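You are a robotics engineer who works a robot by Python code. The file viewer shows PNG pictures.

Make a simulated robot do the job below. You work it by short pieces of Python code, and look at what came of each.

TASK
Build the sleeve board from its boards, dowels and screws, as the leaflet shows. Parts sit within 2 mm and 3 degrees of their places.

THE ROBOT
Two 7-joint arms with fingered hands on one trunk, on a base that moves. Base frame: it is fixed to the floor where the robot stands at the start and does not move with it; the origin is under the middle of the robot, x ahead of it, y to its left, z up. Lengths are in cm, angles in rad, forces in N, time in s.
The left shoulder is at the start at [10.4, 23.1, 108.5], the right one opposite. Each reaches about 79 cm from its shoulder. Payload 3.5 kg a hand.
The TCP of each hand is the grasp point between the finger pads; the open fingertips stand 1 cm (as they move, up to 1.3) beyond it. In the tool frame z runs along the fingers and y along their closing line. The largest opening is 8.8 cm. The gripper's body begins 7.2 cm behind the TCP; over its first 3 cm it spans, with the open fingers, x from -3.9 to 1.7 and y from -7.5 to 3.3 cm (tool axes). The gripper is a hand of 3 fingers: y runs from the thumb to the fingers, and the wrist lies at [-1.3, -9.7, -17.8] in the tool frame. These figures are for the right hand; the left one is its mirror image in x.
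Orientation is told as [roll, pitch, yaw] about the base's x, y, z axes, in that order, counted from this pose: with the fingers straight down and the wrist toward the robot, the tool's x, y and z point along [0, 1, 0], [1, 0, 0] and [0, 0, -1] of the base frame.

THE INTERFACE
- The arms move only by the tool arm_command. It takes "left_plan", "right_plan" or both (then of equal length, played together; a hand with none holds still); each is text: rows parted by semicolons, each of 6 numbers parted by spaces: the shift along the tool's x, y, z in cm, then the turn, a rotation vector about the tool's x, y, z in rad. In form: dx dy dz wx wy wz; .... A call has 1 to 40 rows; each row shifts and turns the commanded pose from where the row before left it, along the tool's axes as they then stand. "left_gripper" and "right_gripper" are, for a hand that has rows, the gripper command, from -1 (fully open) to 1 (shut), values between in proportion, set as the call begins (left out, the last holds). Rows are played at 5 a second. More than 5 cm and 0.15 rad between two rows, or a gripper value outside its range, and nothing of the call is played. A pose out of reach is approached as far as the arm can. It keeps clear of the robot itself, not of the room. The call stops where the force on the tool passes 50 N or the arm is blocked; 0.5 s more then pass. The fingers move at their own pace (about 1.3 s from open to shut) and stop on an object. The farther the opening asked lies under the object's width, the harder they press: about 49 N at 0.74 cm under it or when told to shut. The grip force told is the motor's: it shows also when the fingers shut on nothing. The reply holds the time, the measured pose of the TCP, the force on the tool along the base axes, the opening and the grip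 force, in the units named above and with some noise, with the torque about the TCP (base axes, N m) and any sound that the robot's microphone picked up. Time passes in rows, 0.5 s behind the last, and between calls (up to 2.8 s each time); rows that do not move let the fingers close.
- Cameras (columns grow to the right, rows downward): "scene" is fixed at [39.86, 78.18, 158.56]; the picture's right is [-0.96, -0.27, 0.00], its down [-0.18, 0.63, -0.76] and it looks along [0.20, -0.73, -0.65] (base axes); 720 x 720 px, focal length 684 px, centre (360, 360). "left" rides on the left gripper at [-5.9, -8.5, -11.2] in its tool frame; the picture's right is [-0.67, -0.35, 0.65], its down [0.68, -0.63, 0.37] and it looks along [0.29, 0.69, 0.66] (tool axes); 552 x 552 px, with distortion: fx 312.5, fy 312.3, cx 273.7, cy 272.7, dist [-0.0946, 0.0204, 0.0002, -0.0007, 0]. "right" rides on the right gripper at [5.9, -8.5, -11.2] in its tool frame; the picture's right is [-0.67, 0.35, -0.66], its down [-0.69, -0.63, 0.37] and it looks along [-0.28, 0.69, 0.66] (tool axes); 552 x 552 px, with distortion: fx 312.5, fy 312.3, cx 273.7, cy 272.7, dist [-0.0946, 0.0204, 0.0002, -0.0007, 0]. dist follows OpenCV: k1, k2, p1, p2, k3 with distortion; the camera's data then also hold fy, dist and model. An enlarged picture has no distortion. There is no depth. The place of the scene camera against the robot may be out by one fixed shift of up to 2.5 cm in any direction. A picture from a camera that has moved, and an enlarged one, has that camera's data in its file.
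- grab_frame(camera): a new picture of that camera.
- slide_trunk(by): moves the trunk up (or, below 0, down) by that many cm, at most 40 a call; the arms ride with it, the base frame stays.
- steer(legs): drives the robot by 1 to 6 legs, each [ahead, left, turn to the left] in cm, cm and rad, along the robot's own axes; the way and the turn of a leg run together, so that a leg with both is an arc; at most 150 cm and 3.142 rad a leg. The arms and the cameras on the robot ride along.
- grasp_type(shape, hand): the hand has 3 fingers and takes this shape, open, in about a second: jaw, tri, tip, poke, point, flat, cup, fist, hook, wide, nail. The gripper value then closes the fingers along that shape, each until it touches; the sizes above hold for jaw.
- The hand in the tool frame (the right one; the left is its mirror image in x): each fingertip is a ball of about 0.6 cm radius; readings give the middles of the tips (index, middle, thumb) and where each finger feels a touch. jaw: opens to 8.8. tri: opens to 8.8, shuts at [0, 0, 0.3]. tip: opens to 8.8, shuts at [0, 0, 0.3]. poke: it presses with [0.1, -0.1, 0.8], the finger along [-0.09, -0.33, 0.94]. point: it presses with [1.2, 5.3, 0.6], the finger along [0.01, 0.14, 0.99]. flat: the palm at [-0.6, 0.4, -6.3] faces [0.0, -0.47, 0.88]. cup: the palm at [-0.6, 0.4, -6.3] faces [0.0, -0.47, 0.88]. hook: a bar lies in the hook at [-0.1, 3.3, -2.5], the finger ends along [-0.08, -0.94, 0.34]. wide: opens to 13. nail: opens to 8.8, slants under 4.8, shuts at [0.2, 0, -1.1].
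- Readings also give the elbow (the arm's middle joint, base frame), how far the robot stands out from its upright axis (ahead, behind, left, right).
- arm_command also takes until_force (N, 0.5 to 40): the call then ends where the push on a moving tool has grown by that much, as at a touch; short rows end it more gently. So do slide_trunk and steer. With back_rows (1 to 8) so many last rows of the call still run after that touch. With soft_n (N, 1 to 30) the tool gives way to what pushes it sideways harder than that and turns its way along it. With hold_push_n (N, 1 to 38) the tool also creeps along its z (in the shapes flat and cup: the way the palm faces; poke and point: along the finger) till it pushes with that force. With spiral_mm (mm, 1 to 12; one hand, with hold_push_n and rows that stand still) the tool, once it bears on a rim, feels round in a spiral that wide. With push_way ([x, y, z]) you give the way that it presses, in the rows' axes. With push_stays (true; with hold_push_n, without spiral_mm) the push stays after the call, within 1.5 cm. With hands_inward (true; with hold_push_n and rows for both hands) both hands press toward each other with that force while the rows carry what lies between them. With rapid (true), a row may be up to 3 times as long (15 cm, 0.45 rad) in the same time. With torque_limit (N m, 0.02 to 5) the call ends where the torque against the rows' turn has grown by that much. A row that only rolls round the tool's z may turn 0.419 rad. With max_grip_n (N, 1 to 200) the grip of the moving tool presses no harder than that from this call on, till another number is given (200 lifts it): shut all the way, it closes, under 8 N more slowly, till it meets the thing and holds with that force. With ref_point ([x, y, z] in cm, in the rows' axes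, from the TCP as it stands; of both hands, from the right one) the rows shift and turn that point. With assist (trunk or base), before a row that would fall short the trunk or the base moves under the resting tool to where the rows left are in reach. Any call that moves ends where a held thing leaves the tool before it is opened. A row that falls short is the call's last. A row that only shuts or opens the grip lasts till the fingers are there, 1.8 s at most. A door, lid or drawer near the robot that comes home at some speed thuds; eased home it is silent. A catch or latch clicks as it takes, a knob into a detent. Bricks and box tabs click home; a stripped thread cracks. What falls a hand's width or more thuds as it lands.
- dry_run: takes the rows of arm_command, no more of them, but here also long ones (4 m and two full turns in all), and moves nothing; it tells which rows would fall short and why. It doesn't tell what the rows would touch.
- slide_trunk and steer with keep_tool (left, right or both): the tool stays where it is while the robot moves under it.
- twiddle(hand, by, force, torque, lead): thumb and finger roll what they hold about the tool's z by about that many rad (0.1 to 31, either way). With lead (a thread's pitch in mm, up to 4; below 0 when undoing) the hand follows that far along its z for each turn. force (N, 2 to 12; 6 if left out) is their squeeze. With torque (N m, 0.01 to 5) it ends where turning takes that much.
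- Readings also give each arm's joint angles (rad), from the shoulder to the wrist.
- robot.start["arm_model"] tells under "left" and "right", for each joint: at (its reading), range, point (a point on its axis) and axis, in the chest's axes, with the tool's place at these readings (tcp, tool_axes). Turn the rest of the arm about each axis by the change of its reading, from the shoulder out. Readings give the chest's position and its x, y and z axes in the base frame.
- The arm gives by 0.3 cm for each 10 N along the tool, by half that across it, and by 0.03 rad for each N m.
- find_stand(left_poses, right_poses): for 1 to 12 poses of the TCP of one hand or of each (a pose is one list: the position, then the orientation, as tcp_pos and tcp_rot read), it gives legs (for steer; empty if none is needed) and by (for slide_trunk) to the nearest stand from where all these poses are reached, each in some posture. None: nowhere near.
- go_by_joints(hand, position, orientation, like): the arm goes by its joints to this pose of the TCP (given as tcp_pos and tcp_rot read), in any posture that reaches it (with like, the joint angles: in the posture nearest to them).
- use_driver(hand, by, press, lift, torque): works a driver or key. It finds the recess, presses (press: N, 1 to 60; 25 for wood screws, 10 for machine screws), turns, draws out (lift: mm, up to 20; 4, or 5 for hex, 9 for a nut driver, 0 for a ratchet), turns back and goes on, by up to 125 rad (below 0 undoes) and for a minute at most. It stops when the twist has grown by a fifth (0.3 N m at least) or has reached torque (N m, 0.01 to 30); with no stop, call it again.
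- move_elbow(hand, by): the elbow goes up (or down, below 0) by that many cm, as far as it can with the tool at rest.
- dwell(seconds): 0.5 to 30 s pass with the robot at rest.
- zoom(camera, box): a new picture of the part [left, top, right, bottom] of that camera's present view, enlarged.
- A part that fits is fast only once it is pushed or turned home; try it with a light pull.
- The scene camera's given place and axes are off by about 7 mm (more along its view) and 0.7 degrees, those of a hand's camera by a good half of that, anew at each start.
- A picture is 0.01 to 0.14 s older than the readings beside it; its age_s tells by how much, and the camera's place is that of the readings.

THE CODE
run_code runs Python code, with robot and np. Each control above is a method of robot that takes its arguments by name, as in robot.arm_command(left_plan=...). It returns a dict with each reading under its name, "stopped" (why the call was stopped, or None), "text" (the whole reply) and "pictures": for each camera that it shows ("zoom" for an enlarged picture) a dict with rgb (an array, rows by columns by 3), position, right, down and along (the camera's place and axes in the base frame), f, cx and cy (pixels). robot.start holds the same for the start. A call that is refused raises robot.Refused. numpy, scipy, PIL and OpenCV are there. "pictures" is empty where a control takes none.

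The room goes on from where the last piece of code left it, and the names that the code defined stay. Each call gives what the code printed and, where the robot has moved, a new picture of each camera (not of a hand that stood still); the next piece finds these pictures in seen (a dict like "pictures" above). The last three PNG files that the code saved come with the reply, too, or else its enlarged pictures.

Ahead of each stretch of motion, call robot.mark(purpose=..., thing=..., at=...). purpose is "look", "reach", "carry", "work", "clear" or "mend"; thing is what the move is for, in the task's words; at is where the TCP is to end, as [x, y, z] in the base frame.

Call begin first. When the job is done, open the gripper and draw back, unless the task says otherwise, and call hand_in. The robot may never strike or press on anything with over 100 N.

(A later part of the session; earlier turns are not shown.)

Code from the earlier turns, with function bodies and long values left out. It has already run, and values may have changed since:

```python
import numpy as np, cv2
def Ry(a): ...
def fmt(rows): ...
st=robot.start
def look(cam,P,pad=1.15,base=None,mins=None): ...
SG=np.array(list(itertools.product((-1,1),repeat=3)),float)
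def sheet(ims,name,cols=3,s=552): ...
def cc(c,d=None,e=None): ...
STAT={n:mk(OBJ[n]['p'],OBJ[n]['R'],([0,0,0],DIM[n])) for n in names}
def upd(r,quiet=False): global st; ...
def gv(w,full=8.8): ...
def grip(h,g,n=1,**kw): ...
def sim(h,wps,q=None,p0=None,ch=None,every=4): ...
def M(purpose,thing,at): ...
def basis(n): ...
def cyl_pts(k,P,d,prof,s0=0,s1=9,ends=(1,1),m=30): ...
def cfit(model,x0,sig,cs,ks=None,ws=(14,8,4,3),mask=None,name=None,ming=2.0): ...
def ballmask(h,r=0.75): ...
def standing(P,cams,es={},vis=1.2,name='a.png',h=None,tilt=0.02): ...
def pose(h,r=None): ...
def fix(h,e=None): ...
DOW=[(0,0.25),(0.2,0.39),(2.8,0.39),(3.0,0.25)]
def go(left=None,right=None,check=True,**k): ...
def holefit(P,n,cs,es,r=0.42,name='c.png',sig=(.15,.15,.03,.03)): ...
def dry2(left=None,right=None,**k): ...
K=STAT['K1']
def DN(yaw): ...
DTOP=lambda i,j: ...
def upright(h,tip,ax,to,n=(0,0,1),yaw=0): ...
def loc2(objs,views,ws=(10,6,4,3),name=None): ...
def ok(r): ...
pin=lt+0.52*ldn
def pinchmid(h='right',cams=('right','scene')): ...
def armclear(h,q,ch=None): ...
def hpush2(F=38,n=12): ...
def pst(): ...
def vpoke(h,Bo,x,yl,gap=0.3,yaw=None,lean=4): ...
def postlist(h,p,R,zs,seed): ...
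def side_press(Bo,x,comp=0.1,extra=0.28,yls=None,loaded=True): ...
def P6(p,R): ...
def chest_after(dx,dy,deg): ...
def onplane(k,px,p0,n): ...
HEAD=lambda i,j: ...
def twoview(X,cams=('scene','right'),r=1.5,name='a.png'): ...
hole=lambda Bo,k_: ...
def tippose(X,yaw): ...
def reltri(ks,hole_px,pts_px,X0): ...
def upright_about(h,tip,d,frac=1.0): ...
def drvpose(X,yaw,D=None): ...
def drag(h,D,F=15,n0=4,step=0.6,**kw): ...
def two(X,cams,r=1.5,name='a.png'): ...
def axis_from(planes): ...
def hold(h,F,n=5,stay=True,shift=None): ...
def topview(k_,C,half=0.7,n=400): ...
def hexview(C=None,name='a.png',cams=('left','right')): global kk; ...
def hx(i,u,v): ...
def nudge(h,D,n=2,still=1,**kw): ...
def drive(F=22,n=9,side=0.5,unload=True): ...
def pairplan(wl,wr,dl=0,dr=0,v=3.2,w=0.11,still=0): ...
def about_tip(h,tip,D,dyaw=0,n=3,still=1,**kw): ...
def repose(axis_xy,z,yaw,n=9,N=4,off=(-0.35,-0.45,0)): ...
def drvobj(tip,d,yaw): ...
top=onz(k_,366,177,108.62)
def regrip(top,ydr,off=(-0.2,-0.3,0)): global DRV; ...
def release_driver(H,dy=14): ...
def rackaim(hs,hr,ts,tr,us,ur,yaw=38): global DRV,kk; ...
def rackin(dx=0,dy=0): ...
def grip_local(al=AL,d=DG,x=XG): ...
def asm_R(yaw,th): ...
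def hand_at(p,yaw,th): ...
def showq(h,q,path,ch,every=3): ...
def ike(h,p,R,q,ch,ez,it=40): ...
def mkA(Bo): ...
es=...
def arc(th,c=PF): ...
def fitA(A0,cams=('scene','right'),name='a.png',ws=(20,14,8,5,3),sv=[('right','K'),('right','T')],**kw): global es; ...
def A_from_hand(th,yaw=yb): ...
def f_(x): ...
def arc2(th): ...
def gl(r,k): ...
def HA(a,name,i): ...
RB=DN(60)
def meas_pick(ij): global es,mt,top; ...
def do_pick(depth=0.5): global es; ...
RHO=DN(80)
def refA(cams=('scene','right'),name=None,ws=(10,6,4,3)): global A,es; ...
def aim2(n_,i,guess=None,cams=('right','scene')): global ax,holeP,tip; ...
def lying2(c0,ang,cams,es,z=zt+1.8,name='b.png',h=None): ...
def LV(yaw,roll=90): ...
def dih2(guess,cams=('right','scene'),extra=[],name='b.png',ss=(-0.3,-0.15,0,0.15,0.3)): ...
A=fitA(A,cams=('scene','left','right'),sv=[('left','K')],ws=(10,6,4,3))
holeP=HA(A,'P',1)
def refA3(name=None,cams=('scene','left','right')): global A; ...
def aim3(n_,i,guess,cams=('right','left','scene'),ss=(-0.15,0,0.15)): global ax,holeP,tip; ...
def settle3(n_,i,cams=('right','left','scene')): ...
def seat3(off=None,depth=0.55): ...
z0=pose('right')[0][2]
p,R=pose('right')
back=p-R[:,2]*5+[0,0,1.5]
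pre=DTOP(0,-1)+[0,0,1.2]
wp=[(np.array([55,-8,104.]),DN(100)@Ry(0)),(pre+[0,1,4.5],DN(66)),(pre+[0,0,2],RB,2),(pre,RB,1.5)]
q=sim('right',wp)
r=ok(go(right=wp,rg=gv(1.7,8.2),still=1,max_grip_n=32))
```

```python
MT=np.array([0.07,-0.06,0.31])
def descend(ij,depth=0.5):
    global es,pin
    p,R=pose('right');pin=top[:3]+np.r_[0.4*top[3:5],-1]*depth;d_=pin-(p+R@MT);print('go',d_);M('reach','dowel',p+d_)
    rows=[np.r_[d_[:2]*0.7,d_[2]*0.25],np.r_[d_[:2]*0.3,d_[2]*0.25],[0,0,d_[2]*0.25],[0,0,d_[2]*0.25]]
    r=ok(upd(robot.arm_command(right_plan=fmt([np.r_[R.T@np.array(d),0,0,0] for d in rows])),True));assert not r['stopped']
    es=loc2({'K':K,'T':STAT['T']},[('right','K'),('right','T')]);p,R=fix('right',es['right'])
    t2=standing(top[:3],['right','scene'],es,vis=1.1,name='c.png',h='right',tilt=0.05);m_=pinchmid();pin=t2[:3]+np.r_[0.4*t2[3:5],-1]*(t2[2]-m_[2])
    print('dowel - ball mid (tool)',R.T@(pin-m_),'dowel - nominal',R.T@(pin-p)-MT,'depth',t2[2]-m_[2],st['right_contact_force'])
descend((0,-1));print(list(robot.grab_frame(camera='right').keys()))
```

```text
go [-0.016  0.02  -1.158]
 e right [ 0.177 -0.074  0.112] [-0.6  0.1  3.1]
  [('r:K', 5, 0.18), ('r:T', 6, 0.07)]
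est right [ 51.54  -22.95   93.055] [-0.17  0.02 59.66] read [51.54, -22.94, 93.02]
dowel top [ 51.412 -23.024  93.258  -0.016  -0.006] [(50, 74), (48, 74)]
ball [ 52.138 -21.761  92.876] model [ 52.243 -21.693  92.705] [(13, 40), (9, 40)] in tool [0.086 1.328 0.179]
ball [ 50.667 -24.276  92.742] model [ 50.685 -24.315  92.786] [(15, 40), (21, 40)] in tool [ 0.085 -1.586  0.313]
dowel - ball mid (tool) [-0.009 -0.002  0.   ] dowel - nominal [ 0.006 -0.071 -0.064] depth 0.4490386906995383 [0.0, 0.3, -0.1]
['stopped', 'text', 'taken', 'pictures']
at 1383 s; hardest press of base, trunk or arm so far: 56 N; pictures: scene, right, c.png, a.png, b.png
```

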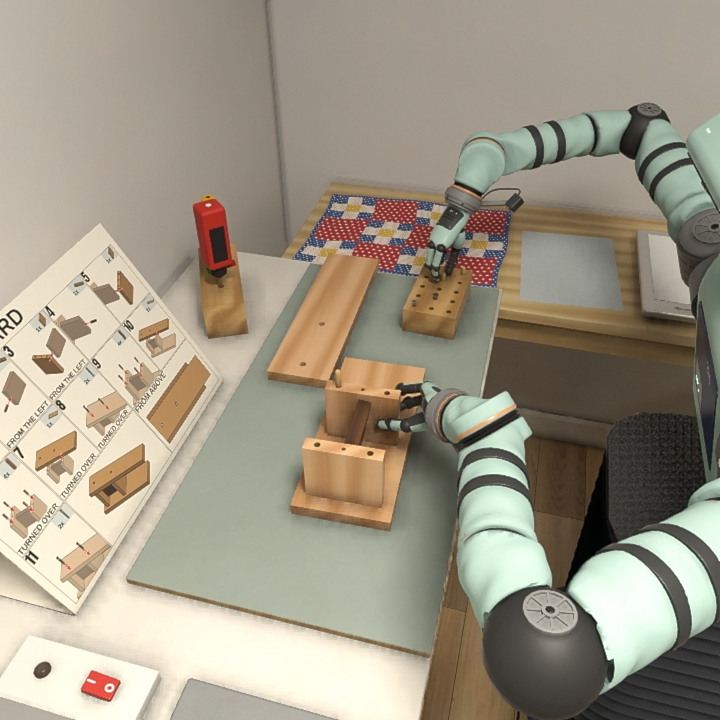

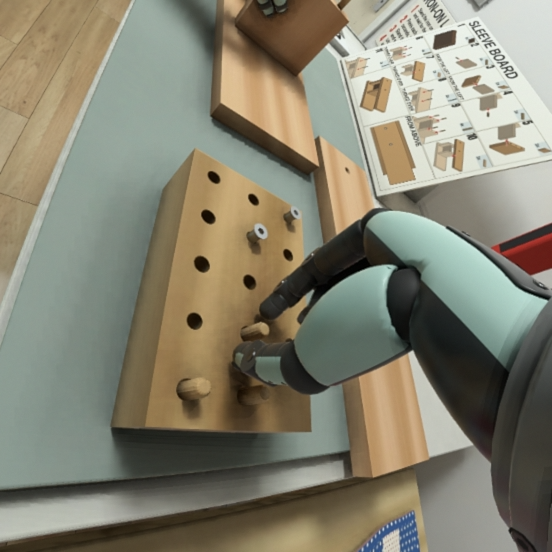

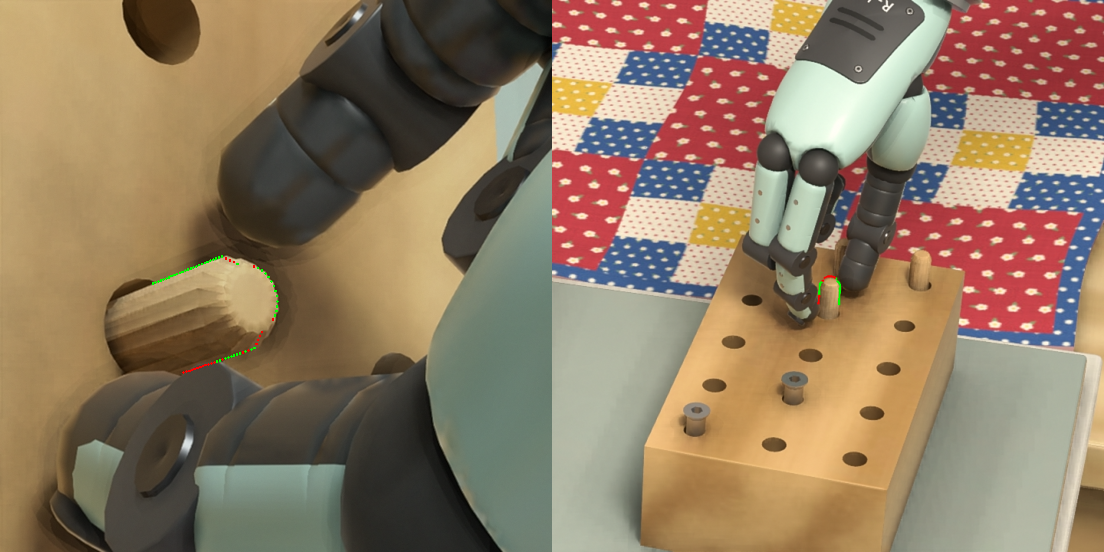

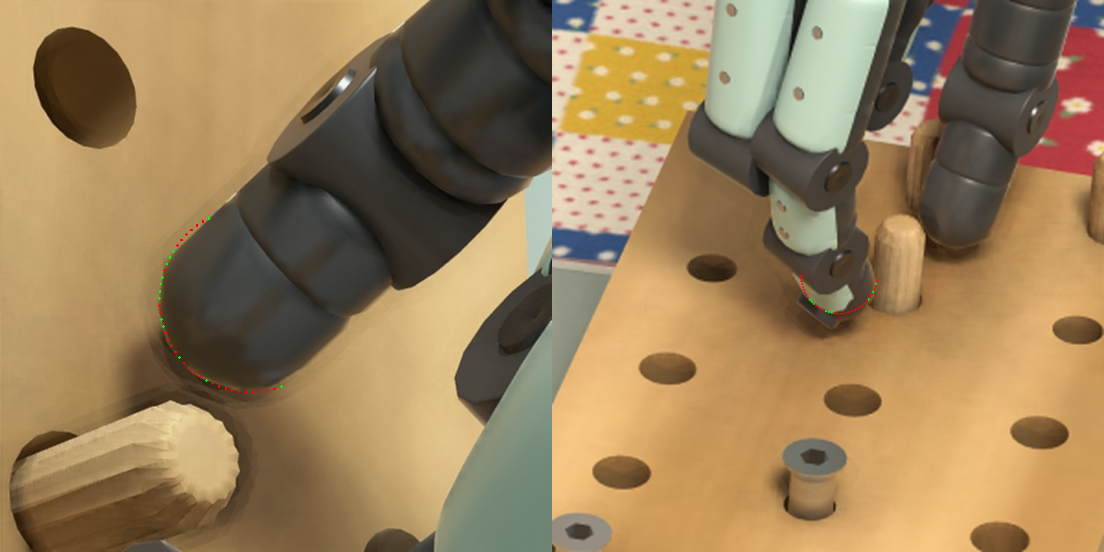

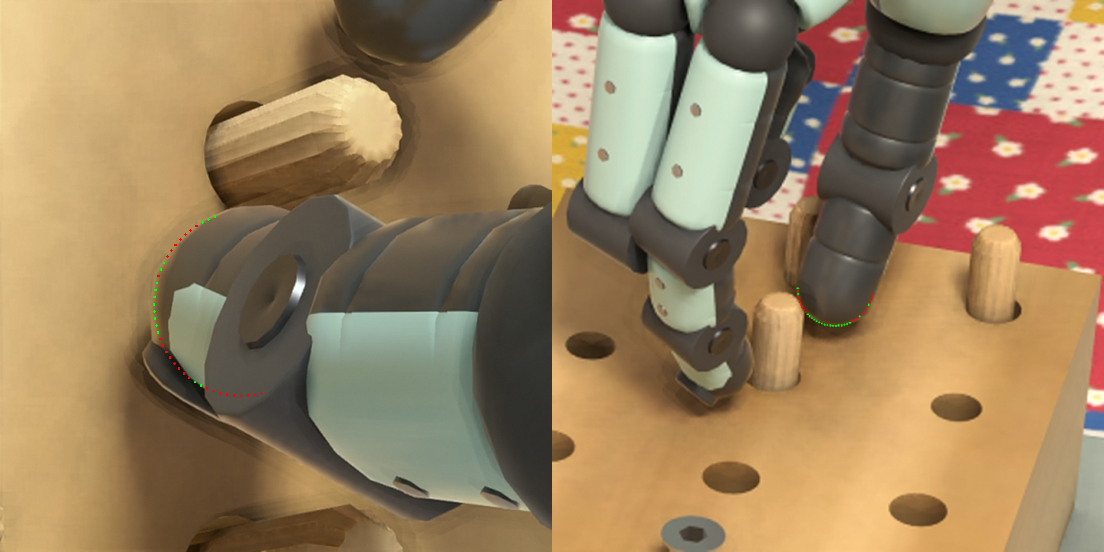

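```python
def close_light(F=3.5):
    r=ok(upd(robot.arm_command(right_plan=fmt([np.zeros(6)]*5),right_gripper=1.0,max_grip_n=F),True));print(st['right_fingertips'],st.get('right_touch'),st['right_grip_width'],st['right_gripper_force'])
    t=st['right_touch'];assert t[0] and t[2] and t[0][1]-t[2][1]>0.5
def carry2(hp,R,hov=0.7,zc=6.4):
    p,R0=pose('right');pt=hp+[0,0,hov]-R@np.array([0.07,-0.08,2.81]);d=pt-p;d[2]=0;d/=np.linalg.norm(d);zc=hp[2]+zc
    w=[(p+[0,0,2.0],R0,0.8),(p+[0,0,3.5],R0,1.5),(np.r_[(p+d*5)[:2],zc-2.5],R0,3),(np.r_[(p+d*14)[:2],zc],R),(np.r_[(pt-d*4)[:2],zc],R),(pt+[0,0,1]-d*0.3,R,2.2),(pt,R,1.0)]
    M('carry','dowel',pt);r=ok(go(right=w,still=1,v=4.5));assert not r['stopped']
close_light();carry2(HA(A,'Q',1),RHO)
refA3();p,R=pose('right');aim3('Q',1,(p+R@np.array([0.07,-0.08,2.81]),-R[:,2]),cams=('right','scene'),ss=(-0.3,-0.15,0,0.15,0.3))
```

```text
[[0.11, 0.86, 0.29], [-0.77, -0.34, -4.51], [0.05, -0.82, 0.26]] [[-0.01, 0.46, 0.34], None, [0.0, -0.41, 0.27]] 0.43 3.0
rows 22
t 1389.9 stopped: None
  right [58.94, 25.99, 101.8] [-0.2 -0.2 79.8] F [-0.7, 0.1, 0.6] M [-0.02, 0.03, 0.04] w 0.37 gf 3.9 elb [36.79, -2.73, 114.63] q [ 2.12  0.05 -1.24  0.42 -1.51  1.41  2.13]
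  | left_touch: [[-0.39, 0.82, 0.28], [1.1, 0.82, 0.33], [0.07, -1.0, 0.14]]
  | right_touch: [[0.06, 0.55, 0.27], -, [0.0, -0.32, 0.31]]
  | right joints allow a turn about the tool's z of: [0.349, 0.0]
  | hardest press of base, trunk or arm so far: 56 N
  | stops so far: 6, the hardest at 54 N
A [56.135 13.429 88.087] d [-0.047  0.064  0.017] drot [ 0.07  0.01 -0.04] sd [0.01  0.024 0.023] [0.04 0.06 0.04]
 e left [ 0.091 -0.087  0.106] [-2.2 -0.1  1.4]
 e right [0.165 0.088 0.065] [-0.7  0.6 -1.2]
  [('s:A', 23, 0.21), ('l:A', 8, 0.1), ('r:A', 11, 0.19), ('l:K', 9, 0.28)]
yaw 2.5 roll 180.0 pitch -0.1 lowest -0.01
est right [ 59.121  25.965 101.863] [-0.26 -0.34 79.87] read [58.94, 25.99, 101.8]
dowel tip [58.925 25.69  98.738] axis [0.005 0.039 0.999] [(39, 108), (13, 108)] in tool [ 0.16  -0.324  3.122] [-0.002  0.045 -0.999]
hole [58.887 25.685 97.973  0.401] [(48, 48)]
off [0.028 0.011 0.765]
at 1390 s; hardest press of base, trunk or arm so far: 56 N; pictures: scene, right, b.png
```

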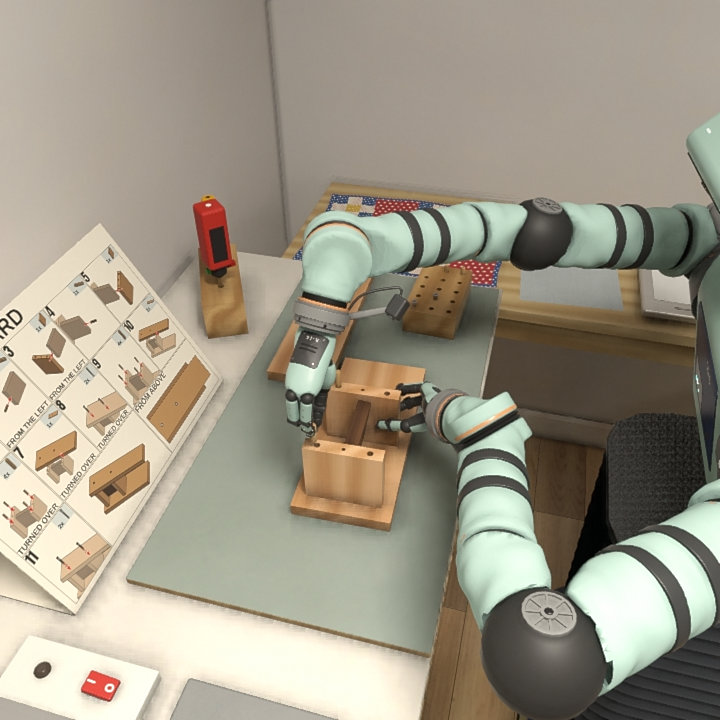

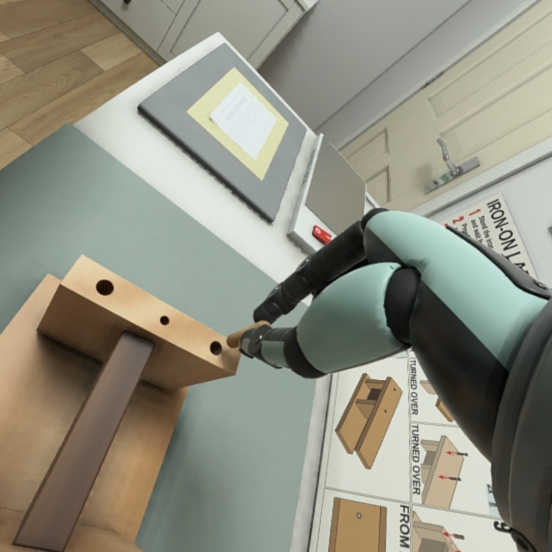

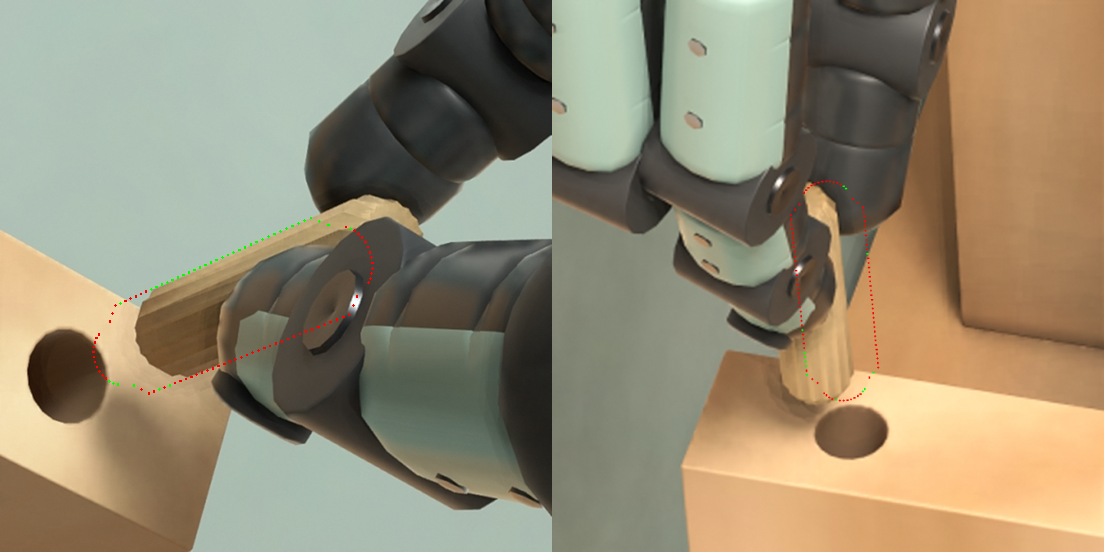

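```python
def dih3(guess,cams=('right','scene'),extra=[],name='b.png'):
    tip0,d=guess;h='right';u,v,_=basis(d);cs=[look(c,[tip0+d*a+s*0.8 for s in SG for a in (0,3)]+list(extra),mins=50) for c in cams];ks=[cc(c,None,es.get(c['cam'])) for c in cs]
    md=lambda k,x:cyl_pts(k,x[:3],d+x[3]*u+x[4]*v,DOW,0.05,2.95,(1,1),m=40);bm=ballmask(h,0.62);res=[]
    for s in [np.zeros(3)]+[a*e for e in (u,v,d) for a in (-0.2,0.2)]+[0.4*d,-0.4*d]:
        x,info,ims=cfit(md,np.r_[tip0+s,0,0],[.3,.3,.3,.1,.1],cs,ks,ws=(20,12,8,5,3),mask=lambda i,k,X:bm(k,X));res.append((sum(i[0] for i in info),x,info,ims))
    res.sort(key=lambda r:-r[0]);sc,x,info,ims=res[0];sheet(ims,name,3);dd=d+x[3]*u+x[4]*v;dd/=np.linalg.norm(dd);p,R=pose(h)
    print([(r[0],r[1][:3].round(2)) for r in res[:3]]);print('dowel tip',x[:3],'axis',dd,info,'in tool',R.T@(x[:3]-p),R.T@dd);return x[:3],dd
p,R=pose('right');tip,ax=dih3((p+R@np.array([0.05,0.03,2.7]),-R[:,2]),extra=[holeP]);print(tip-holeP)
```

```text
[(98, array([59.13, 25.92, 98.93])), (97, array([59.13, 25.92, 98.93])), (76, array([59.15, 25.94, 98.88]))]
dowel tip [59.132 25.924 98.927] axis [0.006 0.047 0.999] [(56, 108), (42, 108)] in tool [-0.004 -0.056  2.936] [-0.002  0.053 -0.999]
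[0.236 0.246 0.954]
at 1390 s; hardest press of base, trunk or arm so far: 56 N; pictures: b.png
```

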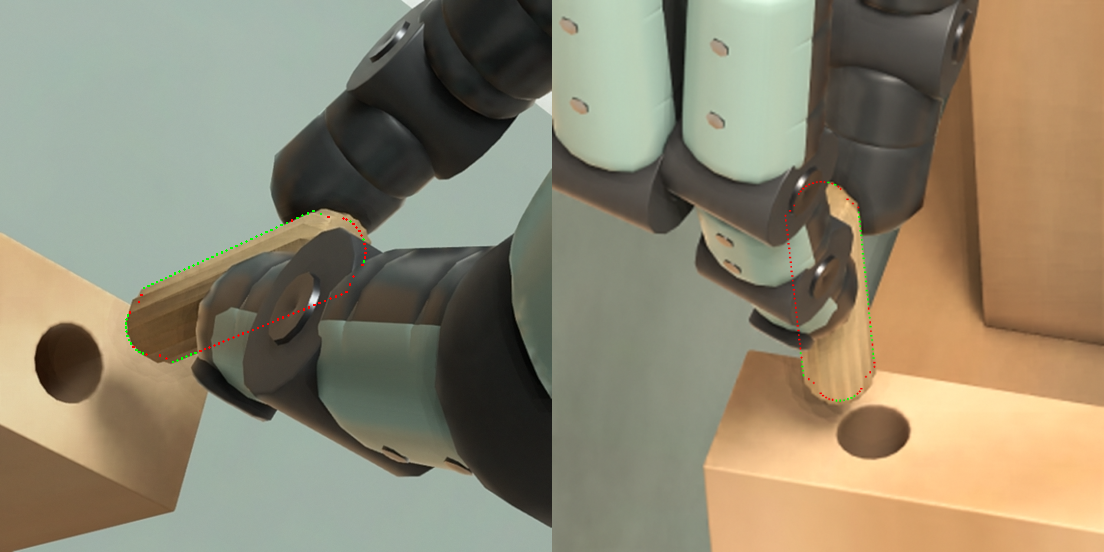

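```python
def aim4(n_,i,guess,cams=('right','scene')):
    global holeP,tip,ax
    refA3();holeP=HA(A,n_,i);fix('right',es['right']);tip,ax=dih3(guess,cams,extra=[holeP])
    hf=holefit(holeP,-A['R'][:,2],[look(c_,[holeP+s*1.2 for s in SG]) for c_ in cams],es,sig=(.1,.1,.01,.03),name=None);holeP=(holeP+hf)/2;print('off',tip-holeP)
def settle4(n_,i,up=0.2):
    p1,R1=upright('right',tip,ax,holeP+[0,0,up]);M('carry','dowel',p1)
    r=ok(go(right=[(p1,R1,0.4)],w=0.05,still=1,smooth=0,quiet=True));assert not r['stopped']
    aim4(n_,i,(holeP+[0,0,up],np.array([0,0,1.])))
settle4('Q',1)
```

```text
A [56.131 13.43  88.086] d [-0.004  0.    -0.   ] drot [-0.    0.01 -0.01] sd [0.011 0.024 0.024] [0.04 0.06 0.04]
 e left [ 0.085 -0.095  0.11 ] [-2.3 -0.   1.4]
 e right [ 0.041 -0.004  0.081] [-0.   0.5 -0.1]
  [('s:A', 24, 0.25), ('l:A', 8, 0.13), ('r:A', 11, 0.18), ('l:K', 9, 0.34)]
yaw 2.5 roll 180.0 pitch -0.1 lowest -0.01
est right [ 58.711  25.241 100.986] [ 0.28 -2.77 79.84] read [58.69, 25.22, 100.91]
[(63, array([58.91, 25.5 , 97.59])), (53, array([58.8 , 25.38, 98.13])), (45, array([58.88, 25.53, 97.62]))]
dowel tip [58.91  25.497 97.588] axis [0.018 0.037 0.999] [(40, 108), (23, 108)] in tool [-0.168  0.123  3.407] [-0.007  0.088 -0.996]
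hole [58.896 25.678 97.96   0.396] [(22, 48), (39, 48)]
off [ 0.009 -0.178 -0.378]
at 1391 s; hardest press of base, trunk or arm so far: 56 N; pictures: scene, right, b.png
```

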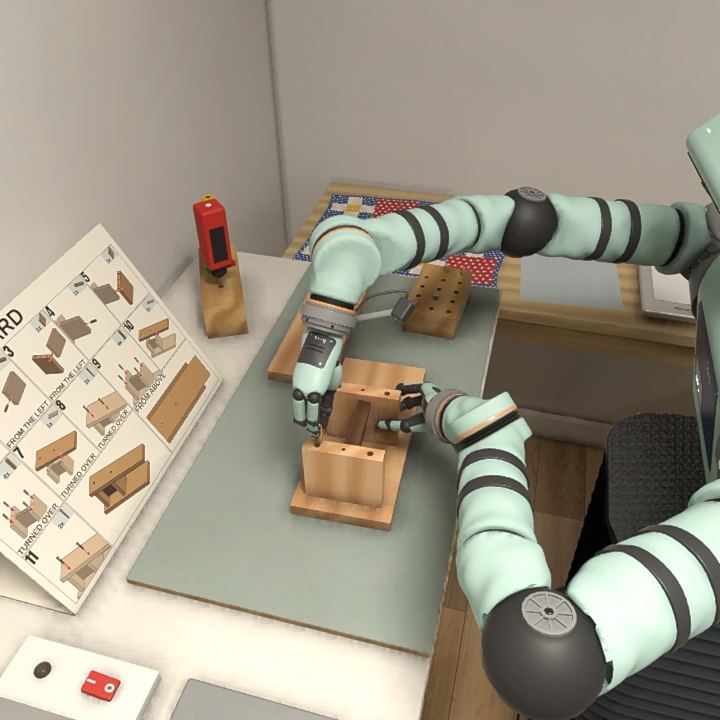

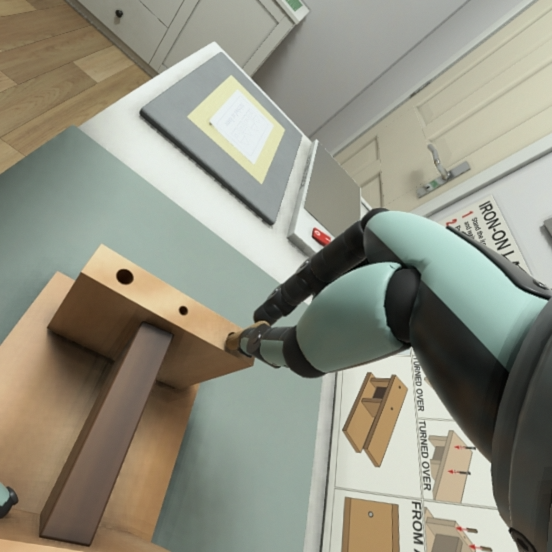

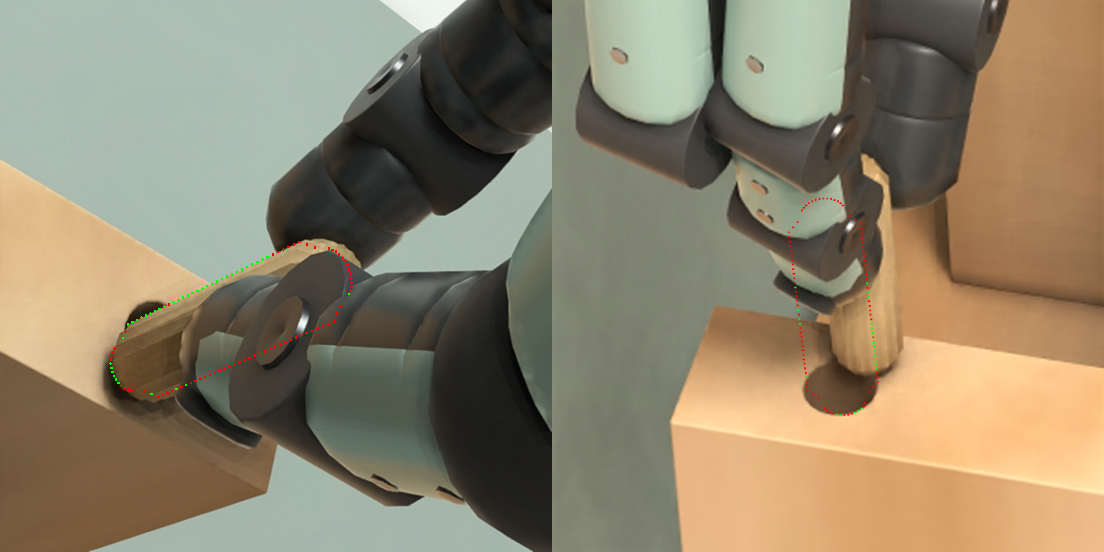

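```python
TT=[np.array([0,-0.056,2.936]),np.array([-0.002,0.053,-0.999])]
def aim4(n_,i,cams=('right','scene')):
    global holeP,tip,ax,TT
    refA3();holeP=HA(A,n_,i);p,R=fix('right',es['right']);tip,ax=dih3((p+R@TT[0],R@TT[1]),cams,extra=[holeP]);TT=[R.T@(tip-p),R.T@ax]
    hf=holefit(holeP,-A['R'][:,2],[look(c_,[holeP+s*1.2 for s in SG]) for c_ in cams],es,sig=(.1,.1,.01,.03),name=None);holeP=(holeP+hf)/2;print('off',tip-holeP)
aim4('Q',1);print(st['right_joint angles'],st['right_contact_force'])
```

```text
A [56.133 13.431 88.088] d [0.002 0.001 0.001] drot [ 0.   -0.01  0.  ] sd [0.011 0.024 0.024] [0.04 0.06 0.04]
 e left [ 0.088 -0.088  0.108] [-2.2 -0.1  1.4]
 e right [ 0.043 -0.008  0.081] [-0.2  0.4 -0.2]
  [('s:A', 24, 0.22), ('l:A', 8, 0.14), ('r:A', 11, 0.19), ('l:K', 9, 0.33)]
yaw 2.5 roll 180.0 pitch -0.1 lowest -0.00
est right [ 58.71   25.243 100.988] [ 0.27 -2.76 79.84] read [58.69, 25.22, 100.91]
[(79, array([58.69, 25.24, 98.03])), (66, array([58.68, 25.25, 98.03])), (50, array([58.65, 25.25, 97.99]))]
dowel tip [58.688 25.238 98.033] axis [0.012 0.03  0.999] [(44, 108), (35, 108)] in tool [ 0.007 -0.151  2.95 ] [-0.001  0.08  -0.997]
hole [58.895 25.677 97.959  0.397] [(26, 48), (39, 48)]
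off [-0.213 -0.437  0.066]
[2.049, 0.183, -1.223, 0.686, -1.522, 1.299, 2.283] [0.6, 0.4, -0.2]
at 1391 s; hardest press of base, trunk or arm so far: 56 N; pictures: b.png
```

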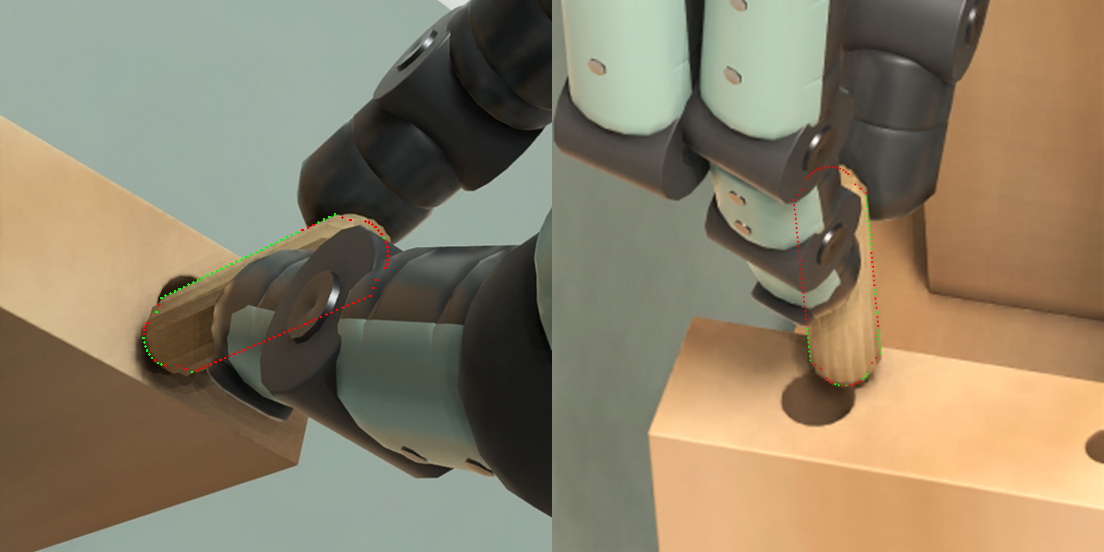

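```python
def settle4(n_,i,up=0.15,k=0.9):
    to=holeP+[0,0,up];to[:2]=tip[:2]+k*(to[:2]-tip[:2]);p1,R1=upright('right',tip,ax,to);M('carry','dowel',p1)
    r=ok(go(right=[(p1,R1,0.25)],w=0.04,still=0,smooth=0,quiet=True));assert not r['stopped']
    aim4(n_,i)
settle4('Q',1,0.17)
```

```text
A [56.135 13.439 88.095] d [0.002 0.008 0.007] drot [0.   0.   0.01] sd [0.011 0.024 0.024] [0.04 0.06 0.04]
 e left [ 0.087 -0.076  0.099] [-2.  -0.1  1.4]
 e right [0.121 0.057 0.038] [-0.4 -0.2 -0.5]
  [('s:A', 23, 0.26), ('l:A', 8, 0.14), ('r:A', 10, 0.31), ('l:K', 9, 0.31)]
yaw 2.5 roll 180.0 pitch -0.1 lowest 0.00
est right [ 58.857  25.531 101.167] [-0.22 -4.65 79.87] read [58.75, 25.64, 101.12]
[(75, array([58.88, 25.65, 97.75])), (62, array([58.85, 25.59, 98.19])), (62, array([58.85, 25.59, 98.19]))]
dowel tip [58.878 25.651 97.75 ] axis [ 0.01  -0.016  1.   ] [(39, 108), (36, 108)] in tool [ 0.014 -0.155  3.416] [-0.016  0.067 -0.998]
hole [58.907 25.674 97.978  0.405] [(30, 48), (34, 48)]
off [-0.029 -0.027 -0.23 ]
at 1392 s; hardest press of base, trunk or arm so far: 56 N; pictures: scene, right, b.png
```

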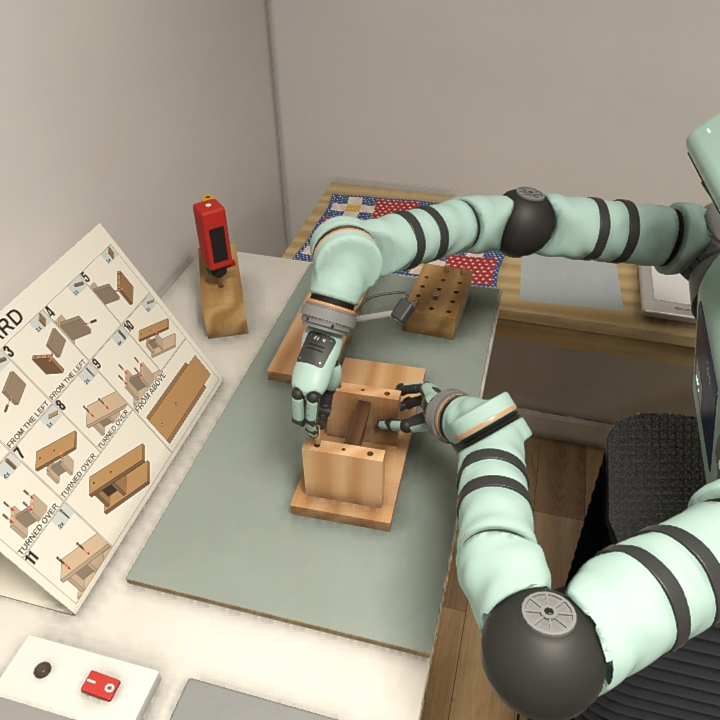

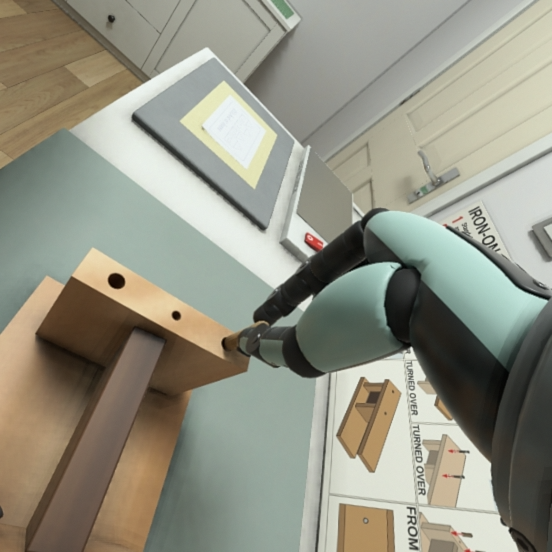

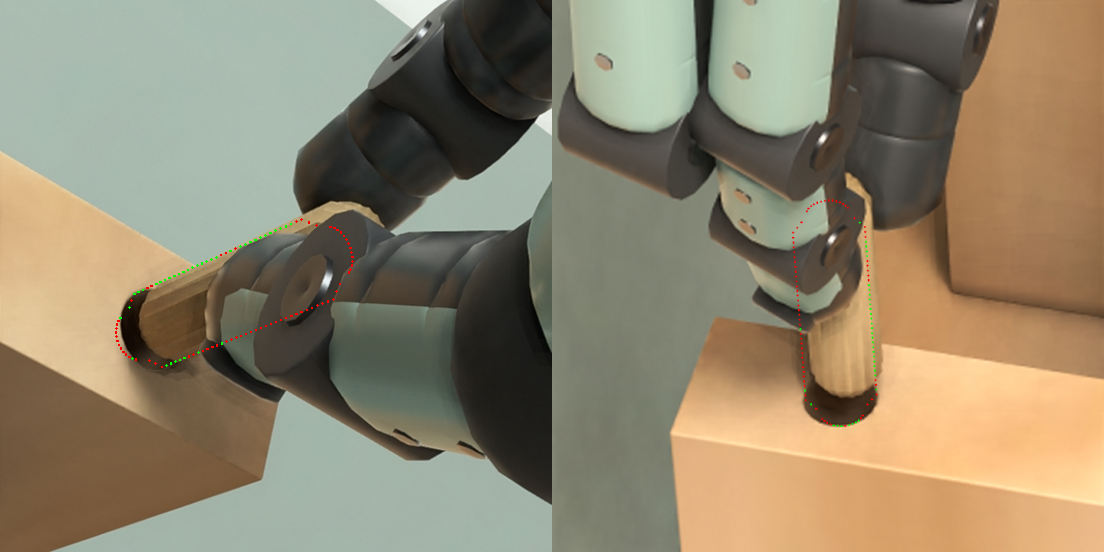

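```python
def dih3(guess,cams=('right','scene'),extra=[],name='b.png',tol=0.2):
    tip0,d=guess;h='right';u,v,_=basis(d);cs=[look(c,[tip0+d*a+s*0.8 for s in SG for a in (0,3)]+list(extra),mins=50) for c in cams];ks=[cc(c,None,es.get(c['cam'])) for c in cs]
    md=lambda k,x:cyl_pts(k,x[:3],d+x[3]*u+x[4]*v,DOW,0.05,2.95,(1,1),m=40);bm=ballmask(h,0.62);res=[]
    for s in [np.zeros(3)]+[a*e for e in (u,v,d) for a in (-tol/2,tol/2)]:
        for ws_ in ((20,12,8,5,3),(10,6,4,3)):
            x,info,ims=cfit(md,np.r_[tip0+s,0,0],[.3,.3,.3,.1,.1],cs,ks,ws=ws_,mask=lambda i,k,X:bm(k,X));res.append((sum(i[0] for i in info)-100*(abs((x[:3]-tip0)@d)>tol),x,info,ims))
    res.sort(key=lambda r:-r[0]);sc,x,info,ims=res[0];sheet(ims,name,3);dd=d+x[3]*u+x[4]*v;dd/=np.linalg.norm(dd);p,R=pose(h)
    print([(r[0],r[1][:3].round(2)) for r in res[:3]]);print('dowel tip',x[:3],'axis',dd,info,'in tool',R.T@(x[:3]-p),R.T@dd);return x[:3],dd
TT=[np.array([0.007,-0.16,2.95]),np.array([0,0.08,-0.997])];aim4('Q',1)
off=tip-holeP;assert np.linalg.norm(off[:2])<0.2 and 0.1<off[2]<0.35
M('work','dowel',pose('right')[0]-[0,0,0.6]);nudge('right',[-0.7*off[0],-0.7*off[1],-off[2]+0.02],n=2,still=0);aim4('Q',1)
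```

```text
A [56.135 13.436 88.092] d [ 0.    -0.003 -0.003] drot [-0.   -0.01 -0.  ] sd [0.011 0.024 0.024] [0.04 0.06 0.04]
 e left [ 0.087 -0.082  0.101] [-2.1 -0.   1.3]
 e right [0.118 0.061 0.036] [-0.3 -0.1 -0.5]
  [('s:A', 24, 0.25), ('l:A', 8, 0.14), ('r:A', 10, 0.26), ('l:K', 9, 0.32)]
yaw 2.5 roll 180.0 pitch -0.1 lowest 0.00
est right [ 58.857  25.527 101.166] [-0.22 -4.65 79.87] read [58.75, 25.64, 101.12]
[(np.int64(78), array([58.83, 25.55, 98.14])), (np.int64(75), array([58.83, 25.56, 98.23])), (np.int64(67), array([58.83, 25.56, 98.23]))]
dowel tip [58.826 25.552 98.138] axis [0.01  0.018 1.   ] [(39, 108), (39, 108)] in tool [ 0.046 -0.226  3.02 ] [-0.01   0.101 -0.995]
hole [58.908 25.673 97.977  0.407] [(28, 48), (32, 48)]
off [-0.081 -0.123  0.159]
A [56.136 13.431 88.088] d [ 0.001 -0.005 -0.004] drot [-0.01  0.01  0.  ] sd [0.01  0.024 0.024] [0.04 0.06 0.04]
 e left [ 0.087 -0.088  0.107] [-2.1 -0.1  1.3]
 e right [0.077 0.019 0.045] [ 0.4  0.6 -0.5]
  [('s:A', 24, 0.2), ('l:A', 8, 0.15), ('r:A', 10, 0.18), ('l:K', 9, 0.32)]
yaw 2.5 roll 180.0 pitch -0.1 lowest -0.01
est right [ 58.886  25.617 101.035] [-0.18 -4.72 79.92] read [58.89, 25.57, 100.87]
[(np.int64(87), array([58.93, 25.72, 98.12])), (np.int64(87), array([58.93, 25.72, 98.12])), (np.int64(86), array([58.93, 25.72, 98.12]))]
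dowel tip [58.93  25.721 98.118] axis [ 0.017 -0.018  1.   ] [(56, 108), (31, 108)] in tool [-0.017 -0.13   2.916] [-0.023  0.067 -0.997]
hole [58.927 25.666 97.985  0.418] [(28, 48), (21, 48)]
off [0.013 0.051 0.138]
at 1393 s; hardest press of base, trunk or arm so far: 56 N; pictures: scene, b.png
```

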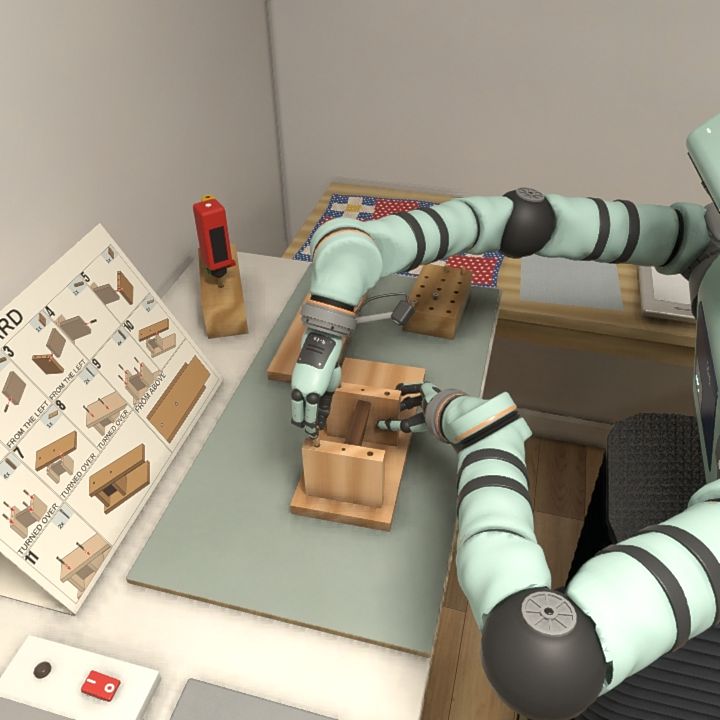

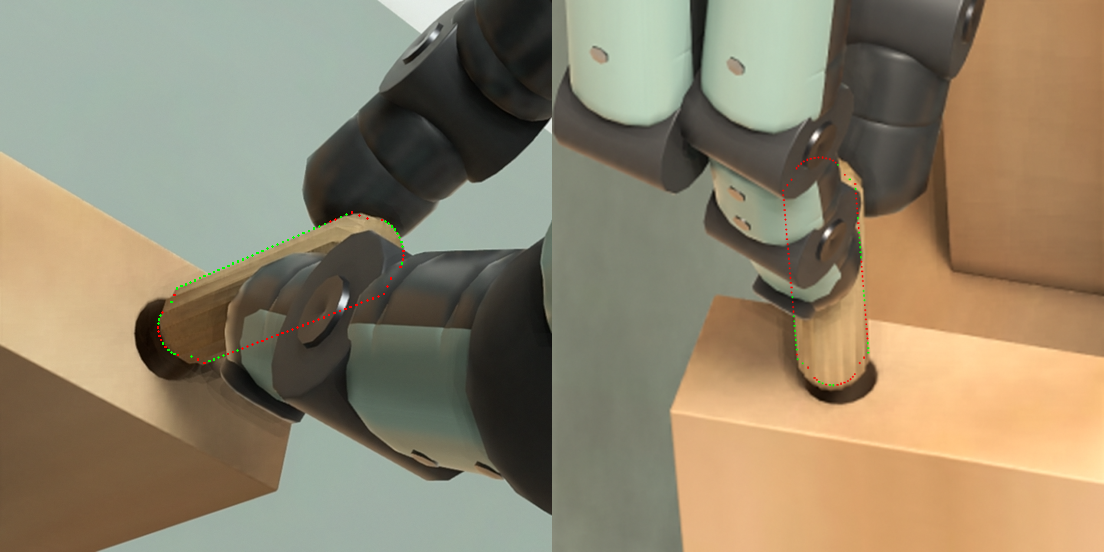

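```python
def push_in(d,tot=0.7):
    p,R=pose('right');rows=[np.r_[R.T@np.array([d[0],d[1],-0.1]),0,0,0]]+[np.r_[R.T@np.array([0,0,-0.12]),0,0,0]]*int(round((tot-0.1)/0.12))
    z0=st['right_tcp_pos'][2];r=ok(upd(robot.arm_command(right_plan=fmt(rows),until_force=2.5),True));print('went %.2f'%(z0-st['right_tcp_pos'][2]),st['right_contact_force'],r['stopped'],st.get('right_touch'))
push_in([-0.045,-0.06],0.75)
two(holeP+[0,0,1.2],['scene','right'],1.8,name='b.png');
```

```text
went 0.40 [-1.3, 0.3, 0.6] stopped in row 6 (right hand): the force on the tool changed by as much as was asked; the commanded pose now lies on the row's line, as far along as the tool got [[0.04, 0.39, 0.28], None, [-0.02, -0.38, 0.33]]
at 1395 s; hardest press of base, trunk or arm so far: 56 N; pictures: scene, right, b.png
```

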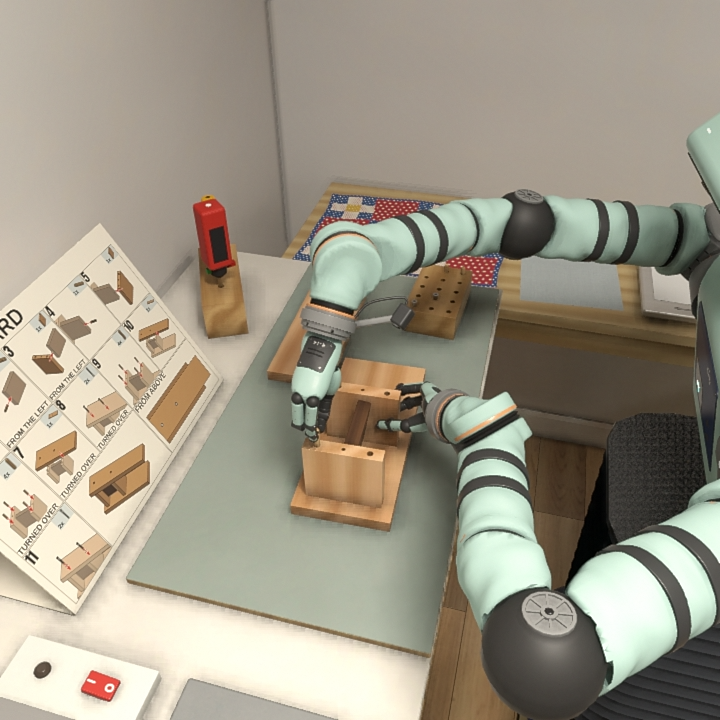

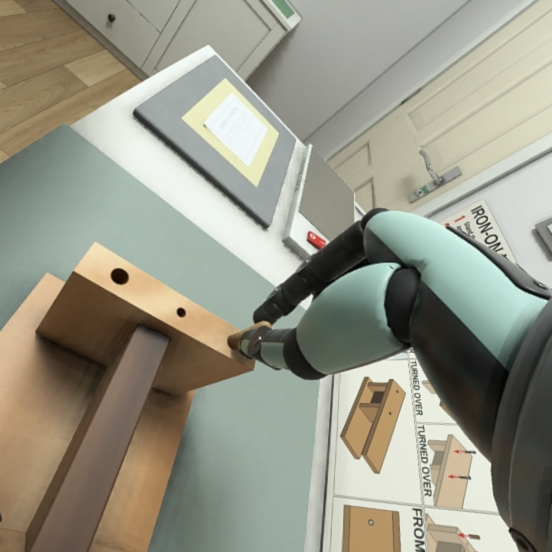

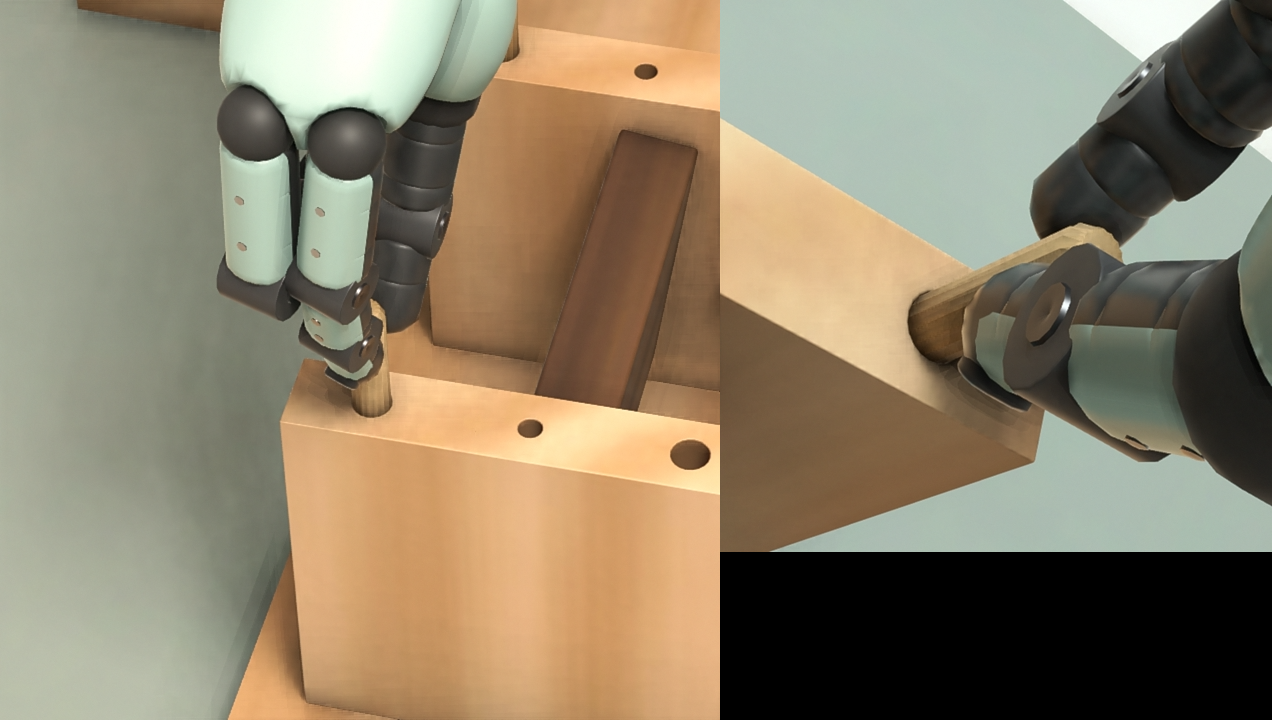

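```python
def next_dowel(ij):
    p,R=pose('right');M('clear','dowel',p+[0,0,3.5]);r=ok(upd(robot.arm_command(right_plan=fmt([np.zeros(6)]),right_gripper=gv(2.0,8.2),max_grip_n=32),True))
    pre=DTOP(*ij)+[0,0,1.2];M('reach','dowel',pre)
    wp=[(p+[0,0,1.8],R,1.2),(p+[0,-1,3.8],R,2.5),(np.r_[p[0]-2,5,104.],DN(72)),(pre+[0,2,4.5],RB),(pre+[0,0,1.5],RB,2.2),(pre,RB,1.2)]
    r=ok(go(right=wp,still=1,v=4.5));print(st['right_fingertips']);assert not r['stopped']
def meas_top(ij):
    global es,top
    es=loc2({'K':K,'T':STAT['T'],'A':A},[('right','K'),('right','T')]);p,R=fix('right',es['right'])
    top=standing(DTOP(*ij)+[0,0,0.09],['right','scene'],es,vis=1.1,name='c.png',h='right',tilt=0.03);print('top-nominal',top[:3]-DTOP(*ij));assert np.linalg.norm(top[:3]-DTOP(*ij))<0.3
next_dowel((0,-2));meas_top((0,-2));descend((0,-2))
```

```text
rows 20
t 1401.2 stopped: None
  right [51.09, -25.99, 94.19] [ 0.1 -0.3 59.7] F [-0.1, 0.4, -0.1] M [0.03, 0.02, -0.01] w 2.0 gf 0.1 elb [19.78, -45.41, 113.61] q [ 1.4   1.71 -1.14  1.82 -1.25  1.13  2.11]
  | left_touch: [[-0.41, 0.75, 0.33], [1.15, 0.78, 0.31], [0.13, -1.02, 0.2]]
  | right joints allow a turn about the tool's z of: [0.524, -5.585]
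  | hardest press of base, trunk or arm so far: 56 N
  | stops so far: 6, the hardest at 54 N
[[-0.03, 1.7, 0.46], [-0.66, -0.42, -4.02], [0.06, -1.77, 0.29]]
 e right [ 0.006 -0.03   0.078] [-0.2 -0.4  1.7]
  [('r:K', 9, 0.19), ('r:T', 6, 0.14)]
est right [ 51.215 -26.022  94.158] [ 0.13 -0.33 59.58] read [51.09, -25.99, 94.19]
dowel top [ 51.368 -25.965  93.228  -0.004   0.005] [(41, 74), (23, 74)]
top-nominal [ 0.064 -0.008  0.067]
go [ 0.242  0.072 -1.119]
 e right [ 0.055 -0.055  0.102] [-0.4  0.3  3.3]
  [('r:K', 9, 0.23), ('r:T', 6, 0.1)]
est right [ 51.452 -25.926  93.109] [ 0.16 -0.32 59.58] read [51.22, -25.85, 93.18]
dowel top [ 51.347 -25.973  93.264  -0.013  -0.004] [(39, 74), (54, 74)]
ball [ 52.233 -24.447  92.78 ] model [ 52.339 -24.472  92.659] [(16, 40), (13, 40)] in tool [0.074 1.669 0.339]
ball [ 50.464 -27.411  92.752] model [ 50.504 -27.42   92.81 ] [(10, 40), (24, 40)] in tool [ 0.099 -1.783  0.348]
dowel - ball mid (tool) [-0.019 -0.041 -0.   ] dowel - nominal [-0.002 -0.038  0.033] depth 0.4983231301485205 [0.4, -0.4, -1.2]
at 1402 s; hardest press of base, trunk or arm so far: 56 N; pictures: scene, right, c.png, a.png, b.png
```

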